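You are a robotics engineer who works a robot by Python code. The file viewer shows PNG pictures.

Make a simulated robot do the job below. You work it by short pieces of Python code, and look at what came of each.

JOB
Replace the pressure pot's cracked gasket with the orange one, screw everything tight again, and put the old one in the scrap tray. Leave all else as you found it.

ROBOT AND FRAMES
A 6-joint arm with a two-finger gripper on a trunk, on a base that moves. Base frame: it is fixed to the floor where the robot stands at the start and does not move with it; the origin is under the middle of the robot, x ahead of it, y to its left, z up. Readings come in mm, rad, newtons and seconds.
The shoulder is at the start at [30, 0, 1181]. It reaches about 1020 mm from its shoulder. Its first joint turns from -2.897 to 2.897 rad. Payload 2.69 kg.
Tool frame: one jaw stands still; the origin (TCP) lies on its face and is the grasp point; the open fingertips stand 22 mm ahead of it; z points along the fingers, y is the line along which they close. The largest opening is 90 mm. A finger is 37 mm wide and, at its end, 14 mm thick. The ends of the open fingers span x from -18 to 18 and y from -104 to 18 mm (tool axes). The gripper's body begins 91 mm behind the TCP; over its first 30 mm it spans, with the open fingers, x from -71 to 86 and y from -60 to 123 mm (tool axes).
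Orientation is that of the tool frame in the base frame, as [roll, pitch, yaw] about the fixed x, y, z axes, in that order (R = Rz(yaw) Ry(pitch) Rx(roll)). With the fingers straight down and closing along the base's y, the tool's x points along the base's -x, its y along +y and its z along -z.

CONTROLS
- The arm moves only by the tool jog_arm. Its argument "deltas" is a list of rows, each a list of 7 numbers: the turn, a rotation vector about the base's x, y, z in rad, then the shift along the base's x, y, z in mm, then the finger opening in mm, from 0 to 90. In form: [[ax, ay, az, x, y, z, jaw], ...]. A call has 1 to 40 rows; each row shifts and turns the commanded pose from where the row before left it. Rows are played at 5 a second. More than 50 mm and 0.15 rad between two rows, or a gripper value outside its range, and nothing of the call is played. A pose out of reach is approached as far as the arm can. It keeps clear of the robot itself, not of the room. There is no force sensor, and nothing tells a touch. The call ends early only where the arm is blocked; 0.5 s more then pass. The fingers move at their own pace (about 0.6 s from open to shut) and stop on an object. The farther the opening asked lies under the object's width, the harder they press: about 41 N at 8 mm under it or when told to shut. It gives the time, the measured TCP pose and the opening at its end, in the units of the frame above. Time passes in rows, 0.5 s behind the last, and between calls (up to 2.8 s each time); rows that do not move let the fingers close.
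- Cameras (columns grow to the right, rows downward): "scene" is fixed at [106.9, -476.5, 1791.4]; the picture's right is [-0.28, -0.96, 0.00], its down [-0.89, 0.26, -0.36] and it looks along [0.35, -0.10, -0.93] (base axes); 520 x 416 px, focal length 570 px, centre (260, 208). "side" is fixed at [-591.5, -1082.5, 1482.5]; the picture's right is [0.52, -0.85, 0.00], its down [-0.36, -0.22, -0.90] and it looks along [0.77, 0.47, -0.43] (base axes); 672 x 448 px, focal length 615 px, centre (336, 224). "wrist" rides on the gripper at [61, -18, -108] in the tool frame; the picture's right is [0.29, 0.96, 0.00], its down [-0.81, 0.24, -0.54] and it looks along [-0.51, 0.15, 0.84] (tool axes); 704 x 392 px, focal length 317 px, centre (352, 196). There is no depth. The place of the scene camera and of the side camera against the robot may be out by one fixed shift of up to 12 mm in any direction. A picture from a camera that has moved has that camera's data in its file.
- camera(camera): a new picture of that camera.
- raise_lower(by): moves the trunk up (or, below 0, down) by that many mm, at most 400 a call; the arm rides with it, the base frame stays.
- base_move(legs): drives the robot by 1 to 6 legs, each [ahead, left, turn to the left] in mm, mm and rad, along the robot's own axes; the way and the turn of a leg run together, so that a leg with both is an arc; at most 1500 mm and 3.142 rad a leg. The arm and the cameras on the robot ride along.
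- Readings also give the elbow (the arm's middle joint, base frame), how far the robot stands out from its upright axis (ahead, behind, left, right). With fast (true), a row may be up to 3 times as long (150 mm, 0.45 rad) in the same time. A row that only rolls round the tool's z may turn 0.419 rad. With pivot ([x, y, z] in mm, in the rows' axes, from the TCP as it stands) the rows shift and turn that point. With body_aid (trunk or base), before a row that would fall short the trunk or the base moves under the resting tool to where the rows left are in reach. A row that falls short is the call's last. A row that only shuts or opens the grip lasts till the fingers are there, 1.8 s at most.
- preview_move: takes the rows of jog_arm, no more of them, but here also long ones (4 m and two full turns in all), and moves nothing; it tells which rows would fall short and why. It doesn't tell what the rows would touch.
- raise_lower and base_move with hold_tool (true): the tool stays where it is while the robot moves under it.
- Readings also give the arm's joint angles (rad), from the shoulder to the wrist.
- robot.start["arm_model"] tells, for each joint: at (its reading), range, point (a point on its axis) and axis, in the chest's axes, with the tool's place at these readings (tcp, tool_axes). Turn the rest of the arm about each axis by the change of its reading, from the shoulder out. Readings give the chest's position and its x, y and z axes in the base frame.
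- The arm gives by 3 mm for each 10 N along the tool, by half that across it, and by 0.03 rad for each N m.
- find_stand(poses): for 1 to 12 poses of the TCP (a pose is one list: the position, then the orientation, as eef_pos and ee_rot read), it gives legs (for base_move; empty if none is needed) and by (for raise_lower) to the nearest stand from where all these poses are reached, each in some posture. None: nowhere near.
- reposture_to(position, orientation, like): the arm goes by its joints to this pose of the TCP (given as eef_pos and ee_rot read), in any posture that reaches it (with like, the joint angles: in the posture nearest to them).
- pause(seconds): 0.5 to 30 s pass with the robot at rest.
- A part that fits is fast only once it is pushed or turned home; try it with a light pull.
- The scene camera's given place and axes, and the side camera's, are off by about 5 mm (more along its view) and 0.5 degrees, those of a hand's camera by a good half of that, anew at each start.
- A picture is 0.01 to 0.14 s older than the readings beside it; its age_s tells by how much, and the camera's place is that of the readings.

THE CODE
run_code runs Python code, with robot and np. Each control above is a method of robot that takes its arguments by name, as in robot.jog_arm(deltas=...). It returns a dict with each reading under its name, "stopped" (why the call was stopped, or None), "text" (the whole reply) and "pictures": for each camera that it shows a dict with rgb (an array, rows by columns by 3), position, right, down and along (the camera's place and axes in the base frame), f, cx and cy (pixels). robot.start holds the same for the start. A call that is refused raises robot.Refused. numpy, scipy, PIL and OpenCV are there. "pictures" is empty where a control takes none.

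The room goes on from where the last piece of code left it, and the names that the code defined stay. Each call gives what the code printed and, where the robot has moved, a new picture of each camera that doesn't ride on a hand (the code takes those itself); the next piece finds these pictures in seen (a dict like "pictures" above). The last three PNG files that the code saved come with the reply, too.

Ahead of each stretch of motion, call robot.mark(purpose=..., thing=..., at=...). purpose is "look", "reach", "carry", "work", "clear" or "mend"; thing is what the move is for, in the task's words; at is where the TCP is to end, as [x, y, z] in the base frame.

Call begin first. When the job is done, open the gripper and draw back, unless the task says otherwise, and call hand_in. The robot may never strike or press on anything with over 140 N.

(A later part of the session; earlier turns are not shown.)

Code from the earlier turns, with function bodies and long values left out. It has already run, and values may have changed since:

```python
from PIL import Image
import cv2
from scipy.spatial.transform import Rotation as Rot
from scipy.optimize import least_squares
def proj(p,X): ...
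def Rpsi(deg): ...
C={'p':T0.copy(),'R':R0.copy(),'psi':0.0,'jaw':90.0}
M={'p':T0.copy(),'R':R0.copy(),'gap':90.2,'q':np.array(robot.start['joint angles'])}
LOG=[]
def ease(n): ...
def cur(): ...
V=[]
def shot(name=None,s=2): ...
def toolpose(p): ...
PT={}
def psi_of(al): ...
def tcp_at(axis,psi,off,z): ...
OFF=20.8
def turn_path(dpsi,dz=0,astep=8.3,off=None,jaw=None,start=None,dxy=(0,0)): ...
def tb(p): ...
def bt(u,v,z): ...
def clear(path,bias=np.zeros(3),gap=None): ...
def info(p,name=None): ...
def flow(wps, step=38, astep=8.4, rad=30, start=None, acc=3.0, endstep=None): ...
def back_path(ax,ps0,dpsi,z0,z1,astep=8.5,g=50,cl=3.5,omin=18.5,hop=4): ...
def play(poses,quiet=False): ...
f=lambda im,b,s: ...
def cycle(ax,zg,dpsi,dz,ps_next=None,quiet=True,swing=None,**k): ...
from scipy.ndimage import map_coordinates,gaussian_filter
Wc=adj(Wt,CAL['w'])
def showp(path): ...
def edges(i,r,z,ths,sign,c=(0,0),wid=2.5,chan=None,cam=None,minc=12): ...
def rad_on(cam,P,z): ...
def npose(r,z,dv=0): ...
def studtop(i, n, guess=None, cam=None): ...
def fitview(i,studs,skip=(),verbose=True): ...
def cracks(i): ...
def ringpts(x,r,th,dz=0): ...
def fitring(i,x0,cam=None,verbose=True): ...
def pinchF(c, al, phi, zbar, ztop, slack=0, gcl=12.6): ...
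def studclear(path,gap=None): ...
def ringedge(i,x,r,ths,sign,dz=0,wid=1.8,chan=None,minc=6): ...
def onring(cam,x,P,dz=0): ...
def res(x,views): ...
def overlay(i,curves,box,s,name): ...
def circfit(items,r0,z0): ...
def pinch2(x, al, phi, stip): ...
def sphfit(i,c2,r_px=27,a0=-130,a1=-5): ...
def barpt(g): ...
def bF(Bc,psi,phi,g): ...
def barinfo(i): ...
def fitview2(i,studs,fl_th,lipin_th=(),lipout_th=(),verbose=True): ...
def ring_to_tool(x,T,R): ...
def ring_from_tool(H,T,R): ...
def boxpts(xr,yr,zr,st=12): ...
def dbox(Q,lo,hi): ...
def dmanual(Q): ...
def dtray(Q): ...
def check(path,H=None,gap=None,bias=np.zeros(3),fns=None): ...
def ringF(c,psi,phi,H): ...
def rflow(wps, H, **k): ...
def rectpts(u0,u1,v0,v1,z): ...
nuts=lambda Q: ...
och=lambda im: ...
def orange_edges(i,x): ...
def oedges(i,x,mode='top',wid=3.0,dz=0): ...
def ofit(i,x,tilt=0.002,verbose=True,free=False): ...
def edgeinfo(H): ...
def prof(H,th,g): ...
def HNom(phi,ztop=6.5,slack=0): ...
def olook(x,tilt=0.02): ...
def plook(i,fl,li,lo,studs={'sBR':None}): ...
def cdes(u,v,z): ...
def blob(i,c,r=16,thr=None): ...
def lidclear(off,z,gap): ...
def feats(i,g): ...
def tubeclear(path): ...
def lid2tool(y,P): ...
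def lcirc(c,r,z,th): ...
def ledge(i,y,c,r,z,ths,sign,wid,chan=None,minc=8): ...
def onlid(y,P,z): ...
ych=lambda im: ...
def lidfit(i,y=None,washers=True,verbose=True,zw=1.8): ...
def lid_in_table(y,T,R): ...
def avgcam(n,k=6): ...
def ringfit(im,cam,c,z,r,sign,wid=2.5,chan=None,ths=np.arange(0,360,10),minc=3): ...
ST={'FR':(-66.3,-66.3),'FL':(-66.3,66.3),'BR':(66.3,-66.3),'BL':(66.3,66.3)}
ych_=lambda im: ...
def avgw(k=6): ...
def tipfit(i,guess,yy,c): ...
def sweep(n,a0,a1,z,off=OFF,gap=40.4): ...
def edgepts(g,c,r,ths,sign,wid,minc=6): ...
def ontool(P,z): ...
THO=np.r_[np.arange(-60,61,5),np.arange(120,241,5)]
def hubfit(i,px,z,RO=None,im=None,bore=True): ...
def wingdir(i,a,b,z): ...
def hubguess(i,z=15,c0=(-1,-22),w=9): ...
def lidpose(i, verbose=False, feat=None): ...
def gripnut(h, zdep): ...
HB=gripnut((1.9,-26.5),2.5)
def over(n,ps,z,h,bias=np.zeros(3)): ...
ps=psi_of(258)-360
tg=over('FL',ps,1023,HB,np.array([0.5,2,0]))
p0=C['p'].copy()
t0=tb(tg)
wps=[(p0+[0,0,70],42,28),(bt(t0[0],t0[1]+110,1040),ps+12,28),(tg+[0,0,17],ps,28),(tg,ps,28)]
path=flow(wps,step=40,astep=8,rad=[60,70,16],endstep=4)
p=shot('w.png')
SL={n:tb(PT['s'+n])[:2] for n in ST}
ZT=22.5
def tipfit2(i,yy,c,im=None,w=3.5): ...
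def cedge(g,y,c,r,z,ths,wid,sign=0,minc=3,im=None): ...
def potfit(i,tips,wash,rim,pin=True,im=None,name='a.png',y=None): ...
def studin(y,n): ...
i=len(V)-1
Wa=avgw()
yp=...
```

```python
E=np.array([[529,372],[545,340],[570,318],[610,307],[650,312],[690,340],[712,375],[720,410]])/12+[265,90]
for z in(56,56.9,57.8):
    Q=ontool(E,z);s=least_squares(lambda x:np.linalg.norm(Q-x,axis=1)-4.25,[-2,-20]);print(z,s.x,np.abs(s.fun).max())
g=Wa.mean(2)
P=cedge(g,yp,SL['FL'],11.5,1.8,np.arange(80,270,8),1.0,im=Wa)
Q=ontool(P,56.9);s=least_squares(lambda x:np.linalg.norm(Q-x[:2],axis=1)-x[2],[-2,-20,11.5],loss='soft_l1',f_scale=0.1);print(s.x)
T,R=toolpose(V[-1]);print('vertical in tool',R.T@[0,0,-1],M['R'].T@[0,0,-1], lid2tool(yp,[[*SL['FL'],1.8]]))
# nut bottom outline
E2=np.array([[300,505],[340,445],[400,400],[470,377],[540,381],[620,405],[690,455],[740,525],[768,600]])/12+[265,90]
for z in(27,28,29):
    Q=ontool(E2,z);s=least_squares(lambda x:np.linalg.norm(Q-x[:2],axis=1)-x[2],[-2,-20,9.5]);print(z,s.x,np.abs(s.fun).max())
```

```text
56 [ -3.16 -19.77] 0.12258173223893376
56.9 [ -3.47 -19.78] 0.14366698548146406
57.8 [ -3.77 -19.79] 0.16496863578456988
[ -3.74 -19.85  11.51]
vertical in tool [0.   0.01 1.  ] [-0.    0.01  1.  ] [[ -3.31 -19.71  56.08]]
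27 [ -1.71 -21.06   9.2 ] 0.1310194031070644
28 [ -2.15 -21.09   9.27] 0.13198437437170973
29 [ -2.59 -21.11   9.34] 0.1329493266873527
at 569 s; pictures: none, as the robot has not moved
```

```python
def enter(dxy,dz=12.5):
    p0=C['p'].copy();ps=C['psi'];d=C['R']@np.array([dxy[0],dxy[1],0])
    zs=[0.8,2.2,3.8,5.4,7,8.6,10.4,12.5];zs=[z*dz/12.5 for z in zs]
    path=[(p0+d*min(1,0.7*(k+1))+[0,0,-z],ps,28) for k,z in enumerate(zs)]
    r=play(path);p=shot();info(p);Wa=avgw(3)
    Image.fromarray(f(Wa.astype(np.uint8),(240,85,370,190),9)).save('b.png');return Wa
Wa=enter((-1.3,1.05));print(hubfit(len(V)-1,(305.5,150),15,RO=9.15,im=Wa))
```

```text
t571.5 pos [ 313.4 -290.8 1011.2] psi -34.7 err [1.28 0.03 0.67] rot err(deg) [-0.58  0.33 -0.01] gap 40.3 q1 0.80 q7 -0.17 
   settled [ 313.16 -288.5  1009.65] err [ 1.04  2.33 -0.88] yaw err 0.28 
[array([ -2.14, -21.02,  16.49]), 9.15, np.float64(0.05307218872819419), array([ -2.19, -20.99,   4.32])]
at 572 s; pictures: scene, side, b.png
```

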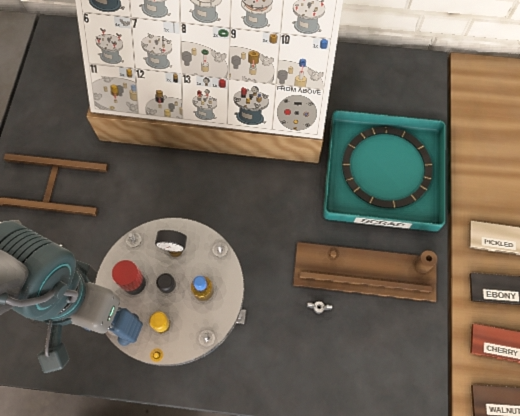

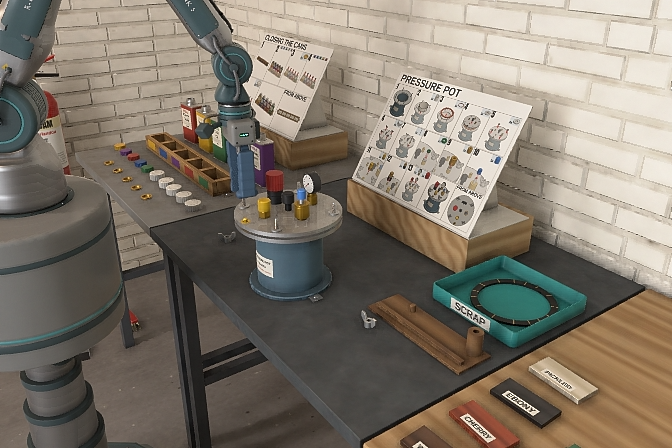

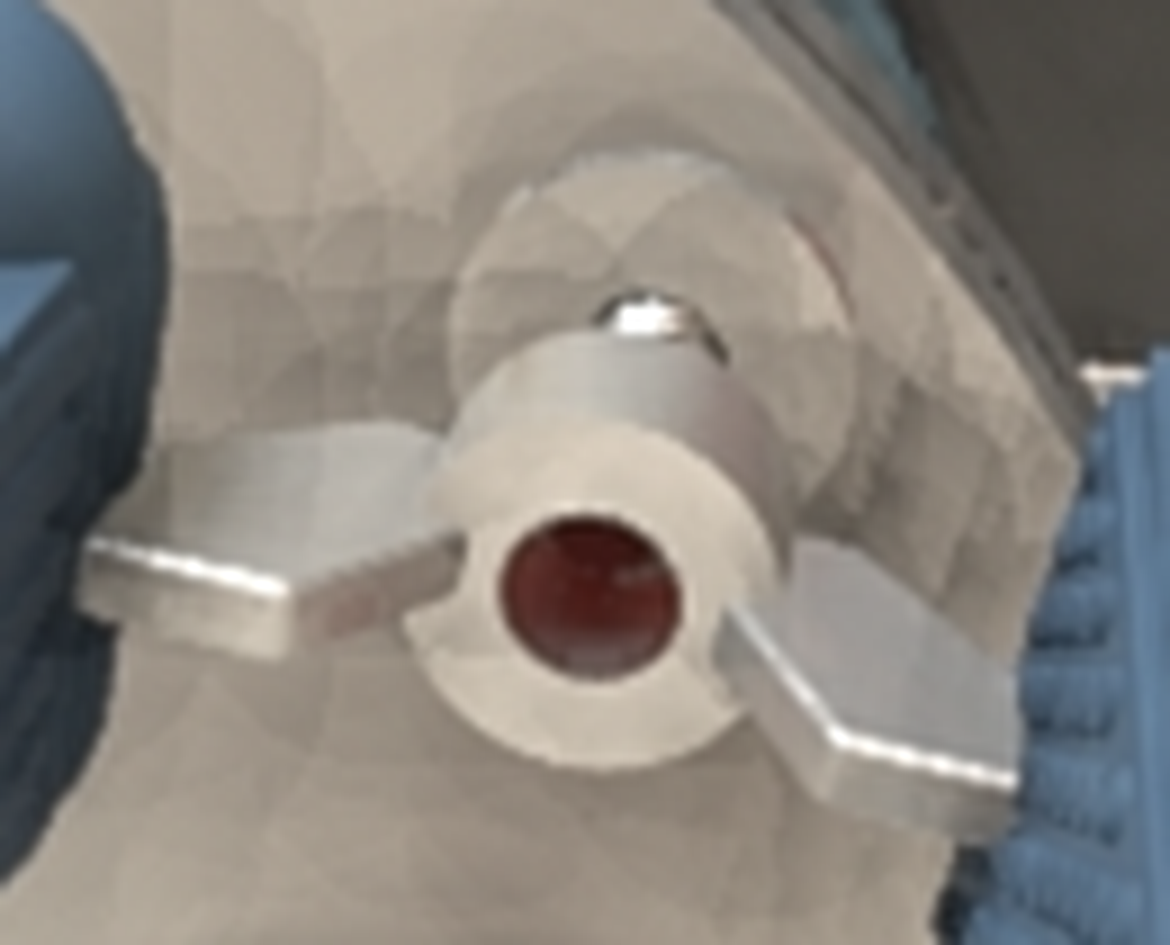

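```python
def spin(dpsi,dz,h,astep=8.5,start=None,jaw=28,dxy=(0,0)):
    p0,ps0,_=start or cur();h=np.array([h[0],h[1],0.]);ax=p0+Rpsi(ps0)@h;n=1
    while np.diff(np.r_[0,ease(n)]).max()*abs(dpsi)>astep:n+=1
    return [(ax-Rpsi(ps0+t*dpsi)@h+np.array([dxy[0]*t,dxy[1]*t,dz*t]),ps0+t*dpsi,jaw) for t in ease(n)]
def stat(tag=''):
    p=shot();T,R=toolpose(p);ye=np.degrees(Rot.from_matrix(R@C['R'].T).as_rotvec()[2])
    e=(M['e']+T-C['p'])/2
    print(tag,'t%.0f'%M['r']['clock'],'psi %.1f'%C['psi'],'cmd z %.1f'%C['p'][2],'err',e,'z %.1f'%(C['p'][2]+e[2]),'yaw %.2f %.2f'%(np.degrees(M['er'][2]),ye),'gap',M['gap'],'view',len(V)-1)
    return e,ye
def closeups(ids,name='b.png',cols=3,s=4,box=(240,95,370,195)):
    t=[]
    for i in ids:
        im=np.ascontiguousarray(f(V[i]['rgb'],box,s));cv2.putText(im,str(i),(5,25),0,0.8,(255,255,0),2);t.append(im)
    while len(t)%cols: t.append(t[0]*0)
    Image.fromarray(np.vstack([np.hstack(t[k:k+cols]) for k in range(0,len(t),cols)])).save(name)
HB=np.array([-2.0,-21.0,16])
p0=C['p'].copy();ps=C['psi']
robot.mark(purpose='work',thing='front-left wing nut',at=[float(p0[0]),float(p0[1]),992.0])
r=play([(np.r_[p0[:2],z],ps,28) for z in(1008.5,1005.5,1002.5,1000,998,996.5)],True);e,_=stat('down');i0=len(V)-1
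print('axis cmd',C['p']+C['R']@HB*[1,1,0],PT['sFL'])
if e[2]<4.5:
    r=play(spin(-180,-0.6,HB),True);stat('turn')
closeups(range(i0-1,len(V)))
```

```text
down t573 psi -34.7 cmd z 996.5 err [0.48 1.2  0.78] z 997.3 yaw 0.16 0.23 gap 40.3 view 141
axis cmd [ 301.79 -309.23  996.53] [ 300.29 -307.08  986.31]
turn t578 psi -214.7 cmd z 995.9 err [-1.47  3.11  0.9 ] z 996.8 yaw 0.28 0.49 gap 40.3 view 142
at 578 s; pictures: scene, side, b.png
```

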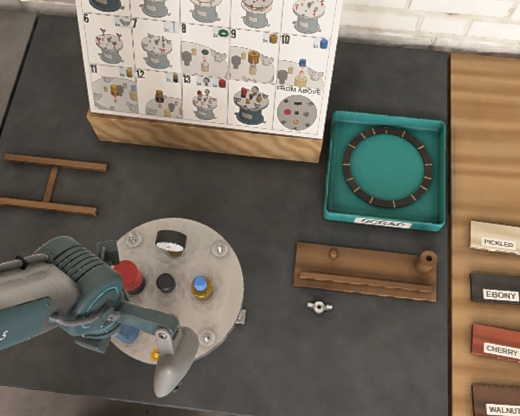

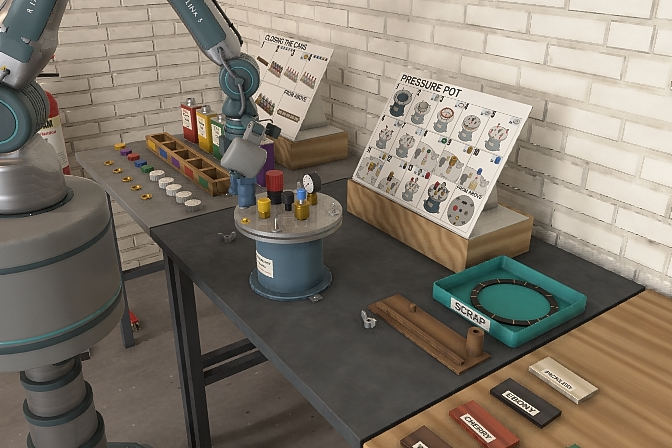

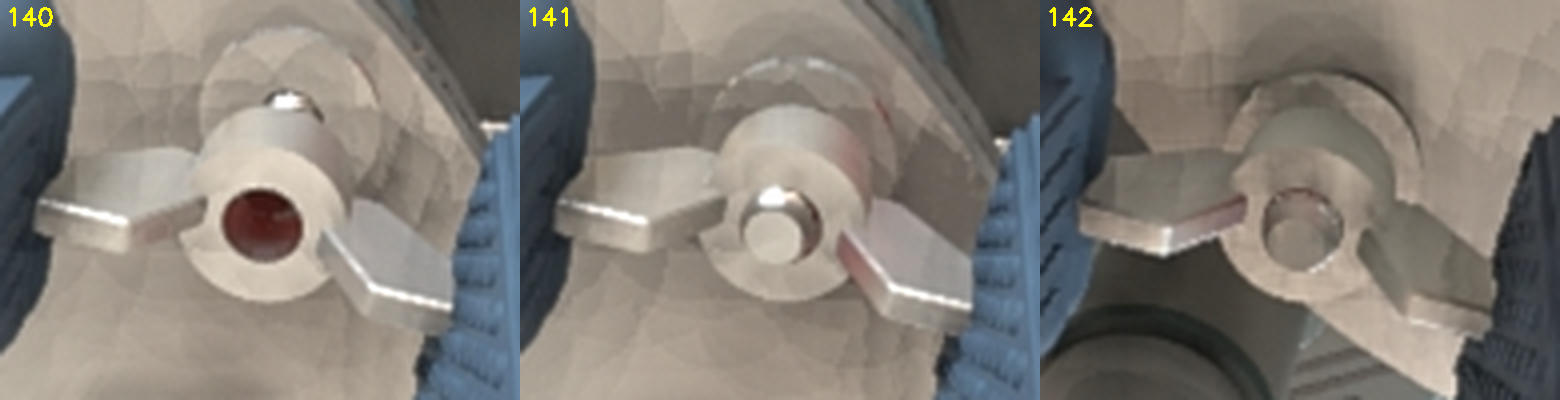

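```python
def circ_search(g,c,r,dr,ths,w=2.5,st=0.08):
    a=np.radians(ths);e=np.stack([np.cos(a),np.sin(a),0*a],1);Pi,Po=proj(Wc,c+(r-dr)*e),proj(Wc,c+(r+dr)*e)
    D=np.stack(np.meshgrid(np.arange(-w,w,st),np.arange(-w,w,st)),-1).reshape(-1,1,2)
    s=lambda P:map_coordinates(g,[(P+D)[...,1]-.5,(P+D)[...,0]-.5],order=1)
    sc=np.sqrt(np.abs(s(Pi)-s(Po))).mean(1);k=np.argmax(sc);return proj(Wc,c)+D[k,0],sc[k]
def prot(i,zh=15.3,pr=6,im=None,draw=None):
    im=V[i]['rgb'] if im is None else im;g=gaussian_filter(im.astype(float).mean(2),0.4)
    q,_=circ_search(g,np.array([-1.5,-21,zh]),9.17,0.3,THO,w=8,st=0.4);c=np.r_[ontool([q],zh)[0],zh]
    q,_=circ_search(g,c,9.17,0.3,THO,w=0.8,st=0.05);c=np.r_[ontool([q],zh)[0],zh]
    best=None
    for p_ in np.arange(1,11,0.05):
        for dy in np.arange(-0.3,0.31,0.1):
            cc=c+[0,dy,-p_];a=np.radians(np.arange(0,360,9));e=np.stack([np.cos(a),np.sin(a),0*a],1)
            v=[map_coordinates(g,(proj(Wc,cc+r*e)-.5)[:,::-1].T,order=1) for r in(2.7,3.3,2.2)]
            sc=np.sqrt(np.abs(v[0]-v[1])).mean()-0.5*np.sqrt(np.abs(v[2]-np.median(v[2]))).mean()
            if best is None or sc>best[0]: best=(sc,p_,cc)
    if draw is not None:
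        b=(280,125,330,180);o=np.ascontiguousarray(f(im.astype(np.uint8),b,8))
        for cc,r in((c,9.17),(best[2],3)):
            for q in (proj(Wc,cc+lcirc((0,0),r,0,np.arange(0,360,20)))-b[:2])*8: cv2.circle(o,(int(q[0]),int(q[1])),1,(255,0,0),-1)
        cv2.putText(o,'%d %.2f'%(i,best[1]),(5,25),0,0.8,(255,255,0),2);draw.append(o)
    return round(float(best[1]),2),c
def showprot(ids,name='b.png',cols=4):
    t=[]
    for i in ids: print(i,prot(i,draw=t))
    while len(t)%cols: t.append(t[0]*0)
    Image.fromarray(np.vstack([np.hstack(t[k:k+cols]) for k in range(0,len(t),cols)])).save(name)
showprot([141,142,63,64,65,67,69,71,73,75,77,79])
```

```text
141 (3.55, array([ -1.48, -21.07,  15.3 ]))
142 (4.95, array([ -1.65, -20.9 ,  15.3 ]))
63 (9.0, array([ -0.6, -21. ,  15.3]))
64 (8.9, array([ -0.61, -21.04,  15.3 ]))
65 (9.05, array([ -1.92, -21.01,  15.3 ]))
67 (8.3, array([ -2.17, -20.96,  15.3 ]))
69 (7.65, array([ -1.23, -20.95,  15.3 ]))
71 (7.1, array([ -1.86, -20.98,  15.3 ]))
73 (6.55, array([ -2.26, -21.01,  15.3 ]))
75 (5.8, array([ -2.11, -20.93,  15.3 ]))
77 (5.0, array([ -2.67, -21.  ,  15.3 ]))
79 (4.45, array([ -2.29, -21.02,  15.3 ]))
at 578 s; pictures: b.png
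```

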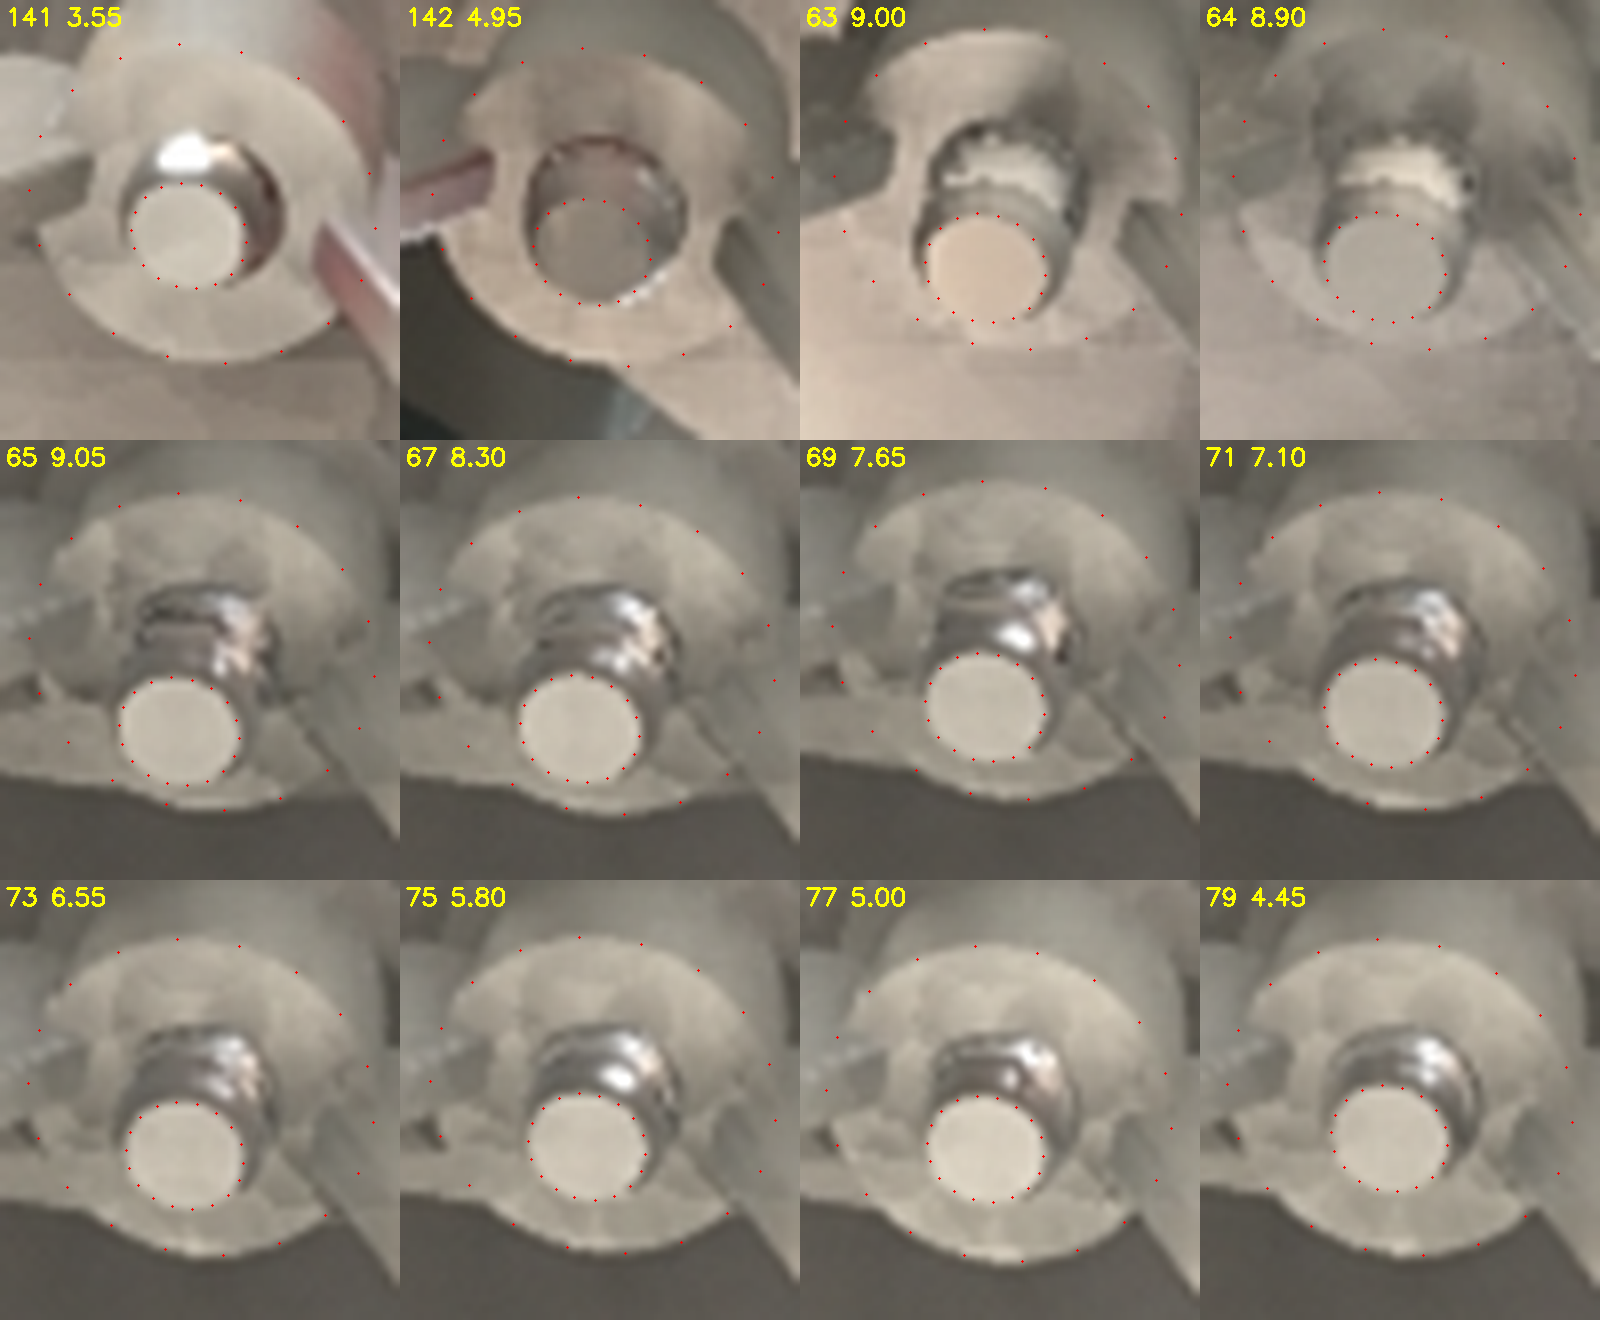

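```python
for l in LOG[:14]: print('%.0f'%l[0],'%.1f'%l[2],l[3]-l[1],np.degrees(l[4]),l[5])
AX=np.array([300.5,-308.8,0]);i0=len(V)
def rundown(AX,h,n,swing=None,zb=0.0):
    for k in range(n):
        ez,ye=cycle(AX,991.5+h+zb,-180,-0.6,swing=swing);h-=0.625
        a,b=prot(len(V)-2),prot(len(V)-1);print('    h %.2f protrusion %.2f -> %.2f'%(h,a[0],b[0]),'hub x %.1f %.1f'%(a[1][0],b[1][0]))
        if abs(ye)>1.2 or abs(ez)>3 or (a[0]+b[0])/2+0.3>8.1: break
    return h
print(clear(back_path(AX,C['psi'],180,995.9,995.9),bias=np.array([0,1.6,0])))
hFL=rundown(AX,4.4,3);showprot(range(i0,len(V)),cols=3)
```

```text
3 -40.6 [-1.78  3.23  3.3 ] [-0.2   0.17  0.03] 69.9
6 -112.5 [0.9 1.7 0.9] [ 0.15  0.22 -0.18] 33.6
9 -23.0 [-1.07  0.16  2.1 ] [-0.14  0.06 -0.08] 51.6
11 -23.0 [-0.59  1.66  1.  ] [-0.09  0.16 -0.16] 51.6
12 -23.0 [-0.67  2.41  1.3 ] [ 0.14  0.25 -0.05] 40.3
14 42.0 [-1.23  0.82  0.7 ] [-0.08 -0.22 -0.18] 40.3
20 -138.0 [-0.99  1.59  1.8 ] [0.35 0.09 0.25] 50.3
21 -138.0 [-1.18  1.67  2.2 ] [0.48 0.28 0.25] 40.5
26 42.0 [-0.03  2.92  2.2 ] [ 0.15 -0.56  0.28] 40.5
32 -138.0 [-1.78  2.01  2.2 ] [ 0.2   0.34 -0.33] 40.5
37 42.0 [ 1.37  3.32 -2.1 ] [ 0.33 -0.4   0.74] 40.5
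43 -138.0 [-0.88  3.01  1.6 ] [0.27 0.01 0.19] 40.5
48 42.0 [ 1.17  3.32 -4.4 ] [ 0.23 -0.03  0.4 ] 40.5
54 -138.0 [-1.28  1.51  1.2 ] [-0.12 -0.26 -0.1 ] 40.0
{'gland': 75.1, 'blue': 79.3, 'red': 10.0, 'yel': 4.0, 'gauge': 81.1, 'knob': 40.4}
t589 grip err [1.38 1.63 0.77] gap 40.3 | end err [0.78 3.03 0.87] settled [ 0.9   1.47 -0.92] z 994.4 yaw 0.11 0.10 gap 40.3
    h 3.78 protrusion 4.95 -> 5.55 hub x -1.6 -1.6
t600 grip err [-0.02  2.03  1.07] gap 40.3 | end err [0.08 2.03 1.67] settled [ 1.15 -0.08 -0.18] z 994.5 yaw -0.47 -0.29 gap 40.3
    h 3.15 protrusion 5.65 -> 5.80 hub x -2.2 -2.3
t611 grip err [0.98 1.83 1.07] gap 40.3 | end err [1.78 1.63 0.17] settled [ 2.95  0.85 -1.43] z 992.6 yaw -0.06 -0.03 gap 40.3
    h 2.53 protrusion 6.20 -> 6.50 hub x -2.8 -2.9
143 (4.95, array([ -1.63, -20.99,  15.3 ]))
144 (5.55, array([ -1.65, -20.99,  15.3 ]))
145 (5.65, array([ -2.23, -20.9 ,  15.3 ]))
146 (5.8, array([ -2.26, -21.01,  15.3 ]))
147 (6.2, array([ -2.79, -20.93,  15.3 ]))
148 (6.5, array([ -2.88, -21.07,  15.3 ]))
at 611 s; pictures: scene, side, b.png
```

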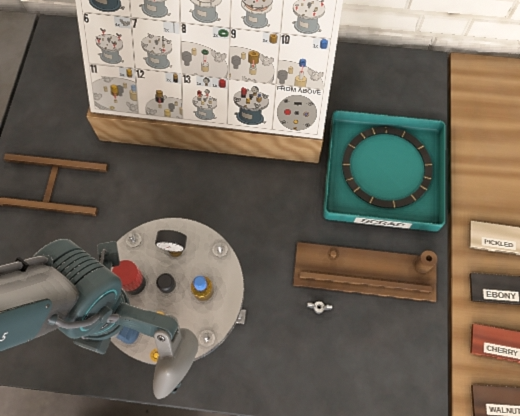

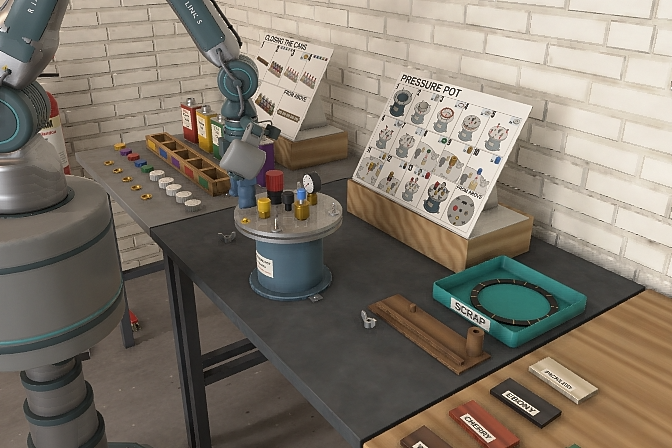

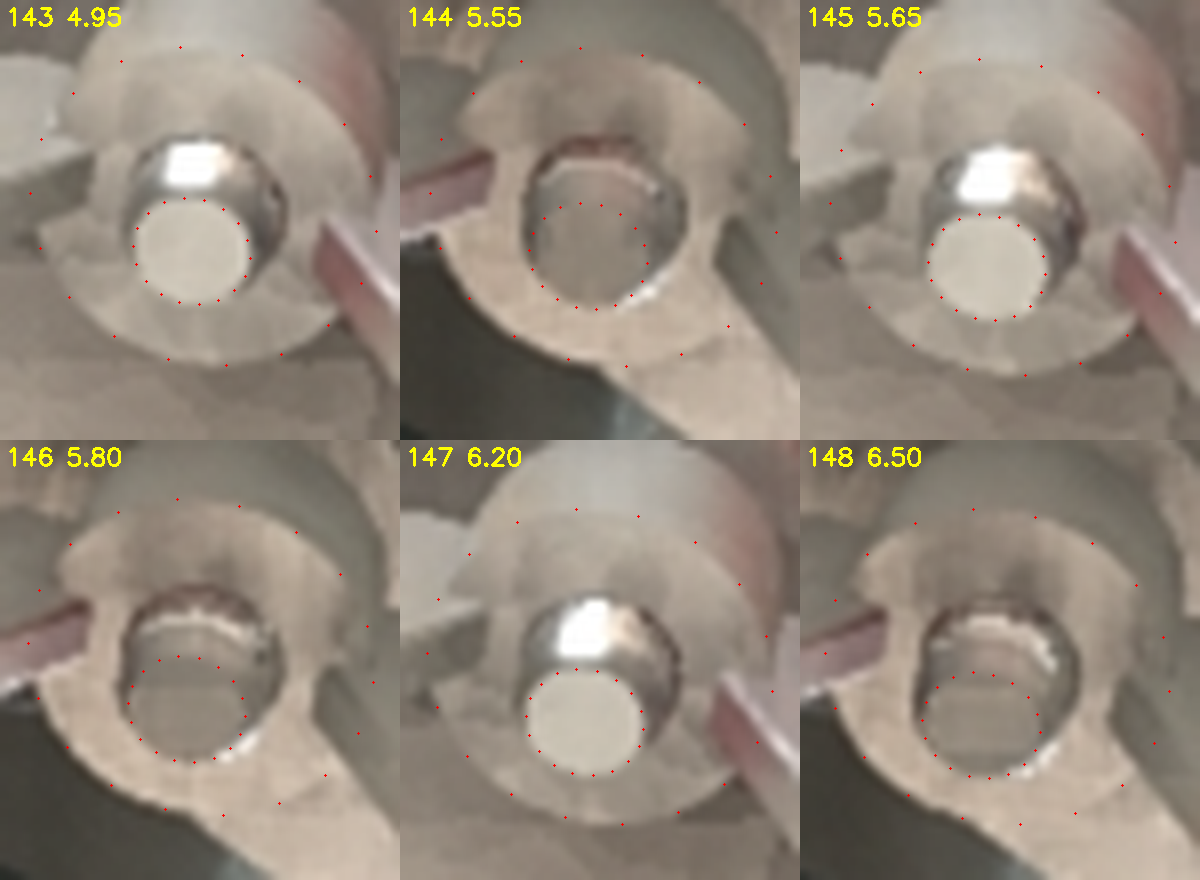

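```python
print([(i,prot(i)[0]) for i in range(30,38)])
i0=len(V);AX=AX+[0.3,-0.2,0]
def rundown(AX,h,n,swing=None,zb=0.3):
    for k in range(n):
        ez,ye=cycle(AX,991.5+h+zb,-180,-0.6,swing=swing);h-=0.625
        a,b=prot(len(V)-2),prot(len(V)-1);print('    h %.2f protrusion %.2f -> %.2f'%(h,a[0],b[0]),'hub x %.1f %.1f'%(a[1][0],b[1][0]))
        if abs(ye)>1.2 or abs(ez)>3 or a[0]>7.65: break
    return h
hFL=rundown(AX,hFL,3);showprot(range(i0,len(V)),cols=3);closeups(range(i0,len(V)),'a.png')
```

```text
[(30, 8.95), (31, 9.0), (32, 8.3), (33, 7.6), (34, 8.05), (35, 6.1), (36, 5.5), (37, 5.0)]
t622 grip err [-0.52  1.53  0.17] gap 40.3 | end err [0.18 2.33 1.27] settled [0.53 1.12 0.21] z 993.9 yaw -0.18 0.03 gap 40.3
    h 1.90 protrusion 6.90 -> 7.25 hub x -1.9 -1.9
t634 grip err [0.68 1.63 0.87] gap 40.3 | end err [0.58 1.63 1.17] settled [ 0.89  0.76 -0.4 ] z 992.7 yaw -0.18 -0.12 gap 40.3
    h 1.28 protrusion 7.30 -> 7.80 hub x -1.7 -1.7
t645 grip err [-0.02  1.73  0.57] gap 40.3 | end err [0.58 2.13 0.07] settled [1.37 0.99 0.1 ] z 992.5 yaw -0.18 0.01 gap 40.3
    h 0.65 protrusion 8.05 -> 8.20 hub x -1.4 -1.4
149 (6.9, array([ -1.91, -20.97,  15.3 ]))
150 (7.25, array([ -1.92, -20.99,  15.3 ]))
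151 (7.3, array([ -1.73, -20.95,  15.3 ]))
152 (7.8, array([ -1.68, -21.18,  15.3 ]))
153 (8.05, array([ -1.36, -20.99,  15.3 ]))
154 (8.2, array([ -1.43, -21.08,  15.3 ]))
at 645 s; pictures: scene, side, b.png, a.png
```

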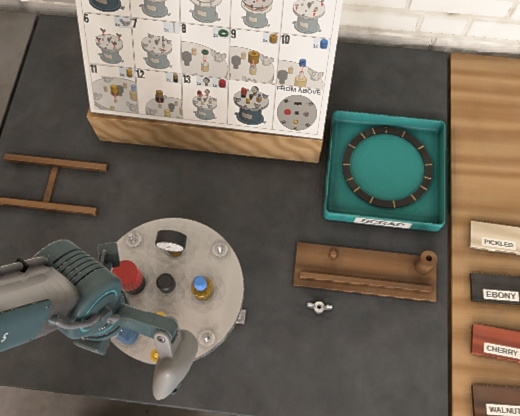

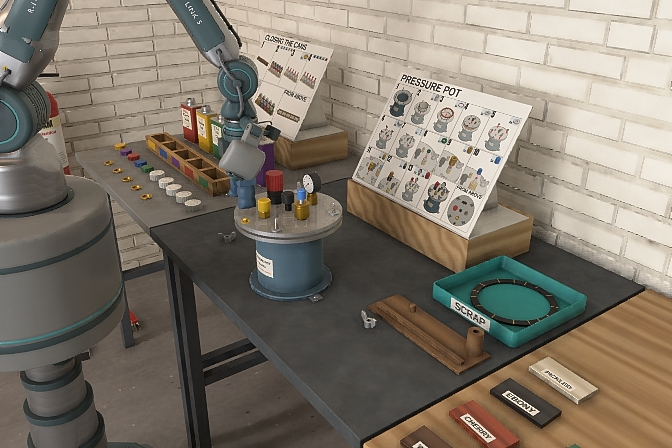

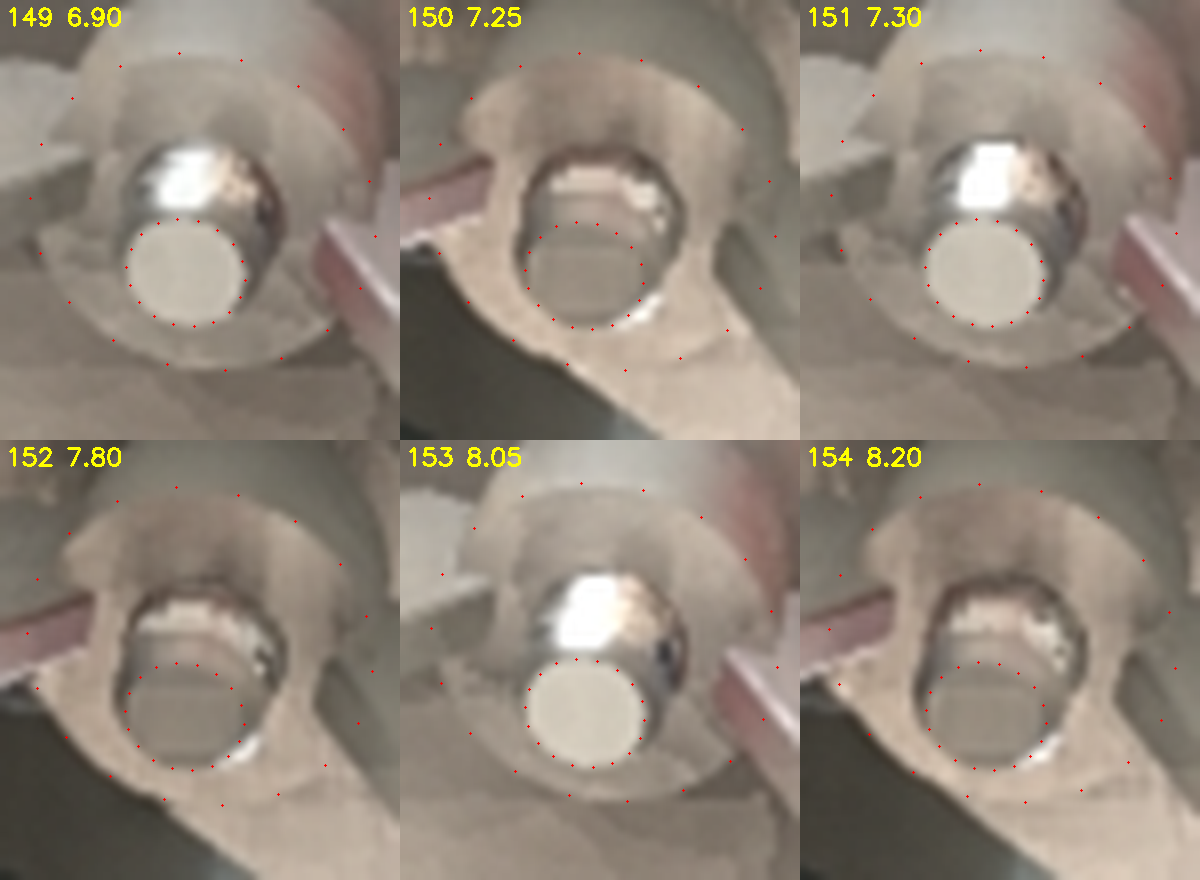

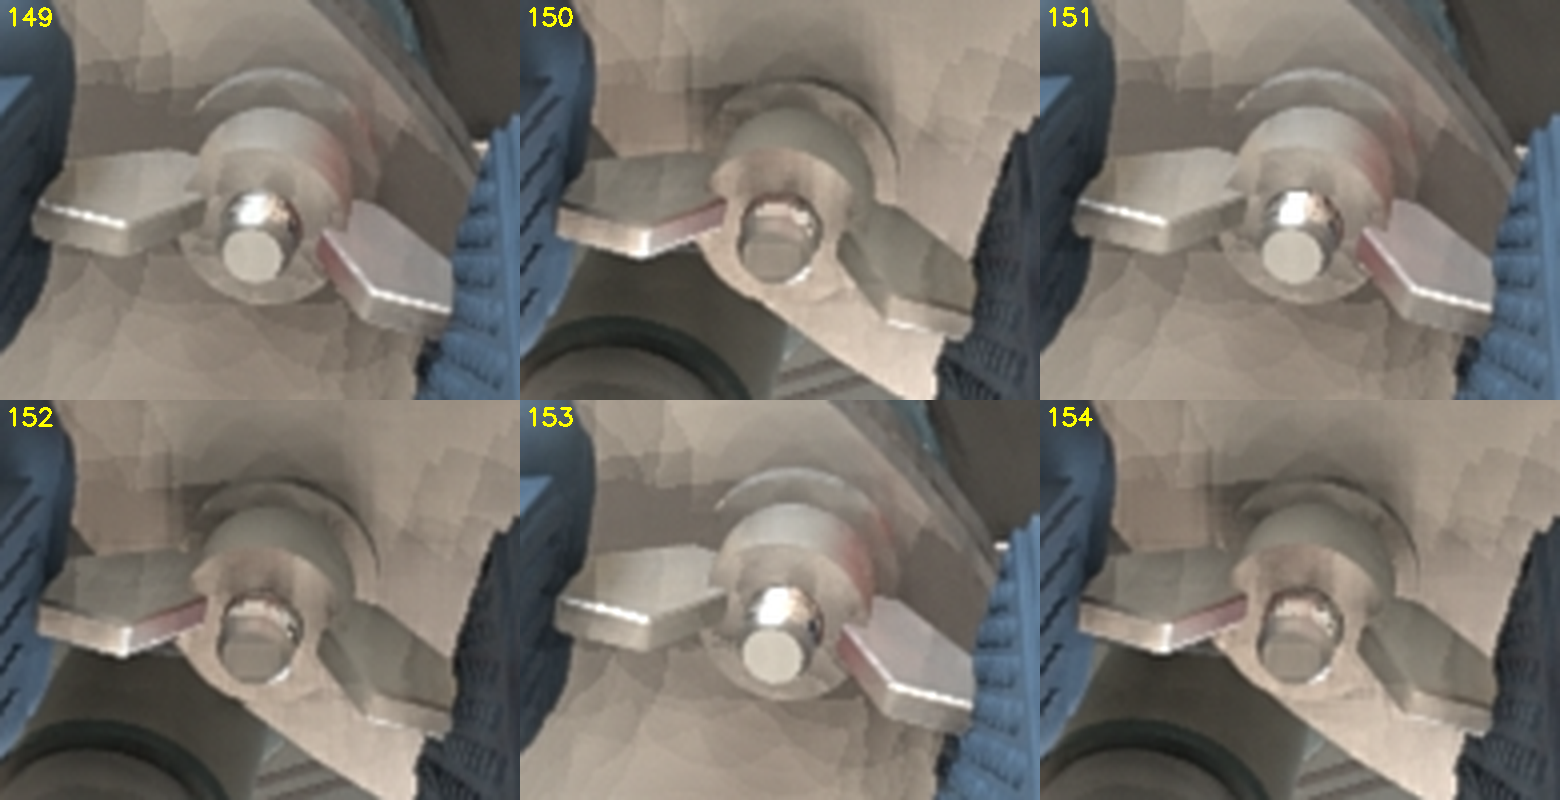

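```python
def regrip(ax,zg,back=180,swing=None,jaw=28,**k):
    ps0=C['psi'];path=(swing or back_path)(ax,ps0,back,C['p'][2],zg,**k);ps=ps0+back
    path+=[(tcp_at(ax,ps,OFF+1.2,zg),ps,46),(tcp_at(ax,ps,OFF,zg),ps,43),(tcp_at(ax,ps,OFF,zg),ps,jaw)]
    r=play(path,True);stat('regrip');print('   prot',prot(len(V)-1));assert 39<M['gap']<42 and not r['stopped']
def tweak(d,dz=None):
    r=play(turn_path(d,dz=d*1.25/360 if dz is None else dz,astep=8.5 if abs(d)>40 else 5),True);return stat('turn %d'%d)
i0=len(V)
regrip(AX,991.5+hFL+0.3)
e,ye=tweak(-150)
for k in range(2):
    if abs(ye)<0.8: e,ye=tweak(-15)
closeups(range(i0,len(V)),'a.png',cols=2,s=6)
```

```text
regrip t651 psi -34.7 cmd z 992.4 err [-0.17  2.03  0.86] z 993.3 yaw 0.05 0.00 gap 40.3 view 155
   prot (8.8, array([ -1.24, -20.9 ,  15.3 ]))
turn -150 t656 psi -184.7 cmd z 991.9 err [-0.08  1.5   0.14] z 992.1 yaw -0.24 -0.03 gap 40.3 view 156
turn -15 t657 psi -199.7 cmd z 991.8 err [1.33 1.94 0.51] z 992.3 yaw 0.05 0.25 gap 40.3 view 157
turn -15 t658 psi -214.7 cmd z 991.7 err [ 0.52  1.34 -0.01] z 991.7 yaw 0.05 0.14 gap 40.3 view 158
at 658 s; pictures: scene, side, a.png
```

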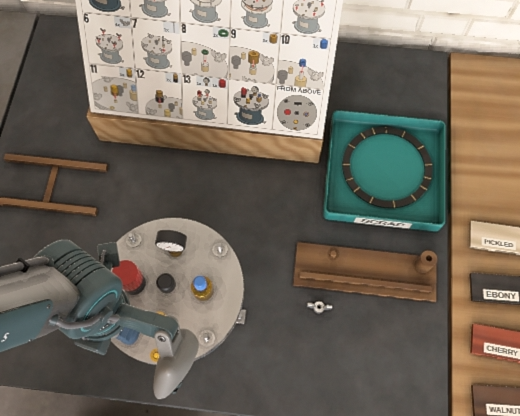

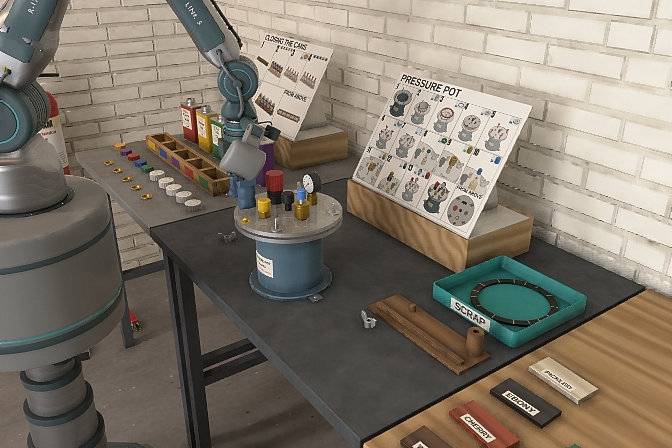

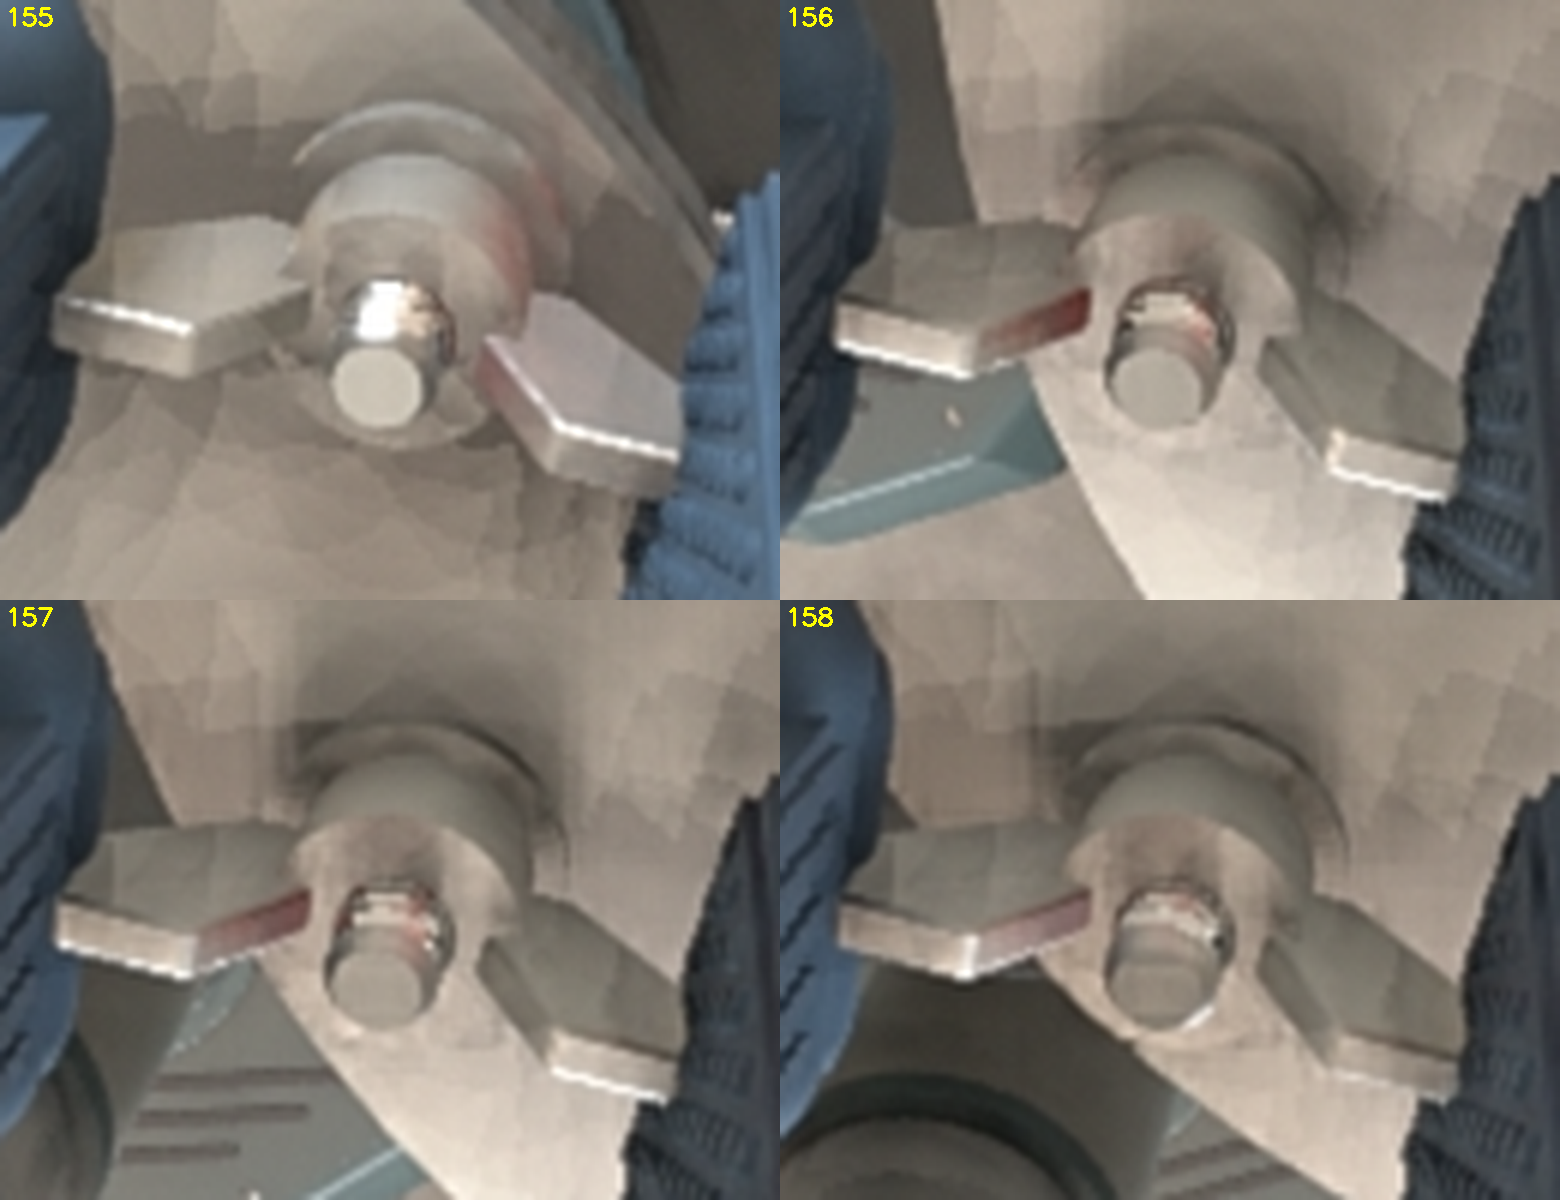

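```python
print(np.degrees(M['q']))
showprot([30,157,158,31,155,153],cols=3);closeups([30,157,31,155],'a.png',cols=2,s=6)
for l in LOG:
    if 112<l[0]<130 or 215<l[0]<235 or 335<l[0]<358: print('%.0f'%l[0],'%.1f'%l[2],l[3]-l[1],np.degrees(l[4]),l[5])
```

```text
[ 52.31  23.49   0.   126.68   1.09  29.79 162.2 ]
30 (8.95, array([ -0.35, -21.29,  15.3 ]))
157 (9.15, array([ -1.31, -21.15,  15.3 ]))
158 (8.95, array([ -1.33, -21.06,  15.3 ]))
31 (9.0, array([ -0.33, -20.93,  15.3 ]))
155 (8.8, array([ -1.24, -20.9 ,  15.3 ]))
153 (8.05, array([ -1.36, -20.99,  15.3 ]))
112 42.0 [ 0.27  1.53 -0.4 ] [-0.07 -0.06 -0.  ] 50.4
119 -202.7 [0.22 1.81 0.5 ] [ 0.14 -0.06  0.16] 50.4
121 -202.7 [-0.84  3.18  0.4 ] [0.28 0.13 0.21] 40.5
126 -34.7 [2.38 0.2  0.4 ] [-0.3  -0.07  0.32] 40.5
217 -22.7 [-0.51  1.22  1.04] [0.04 0.04 0.14] 50.4
218 -22.7 [-1.41  0.62  1.54] [ 0.09 -0.16  0.14] 48.2
219 -22.7 [ 0.59  0.52 -1.16] [-0.02  0.19  0.14] 40.5
223 92.3 [-0.41  2.52  1.14] [ 0.4  -0.02  0.2 ] 40.5
229 -87.7 [-1.31 -1.78  0.34] [ 0.33  0.33 -0.15] 40.5
234 92.3 [-0.51  6.22 -0.06] [ 0.64 -0.12  0.2 ] 40.5
335 157.3 [-1.67 -2.04  1.07] [ 0.19 -0.08 -0.2 ] 48.2
337 157.3 [-1.07 -1.74  1.47] [ 0.19 -0.08 -0.2 ] 48.2
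339 157.3 [-1.67 -1.54  0.27] [-0.01  0.07 -0.14] 40.5
341 187.3 [-1.07 -3.74  0.47] [0.08 0.13 0.15] 40.5
348 7.3 [ 0.03 -4.04  2.47] [-0.5   0.05 -0.08] 40.5
352 187.3 [-0.07 -2.24  2.27] [ 0.44 -0.   -0.42] 40.5
at 658 s; pictures: b.png, a.png
```

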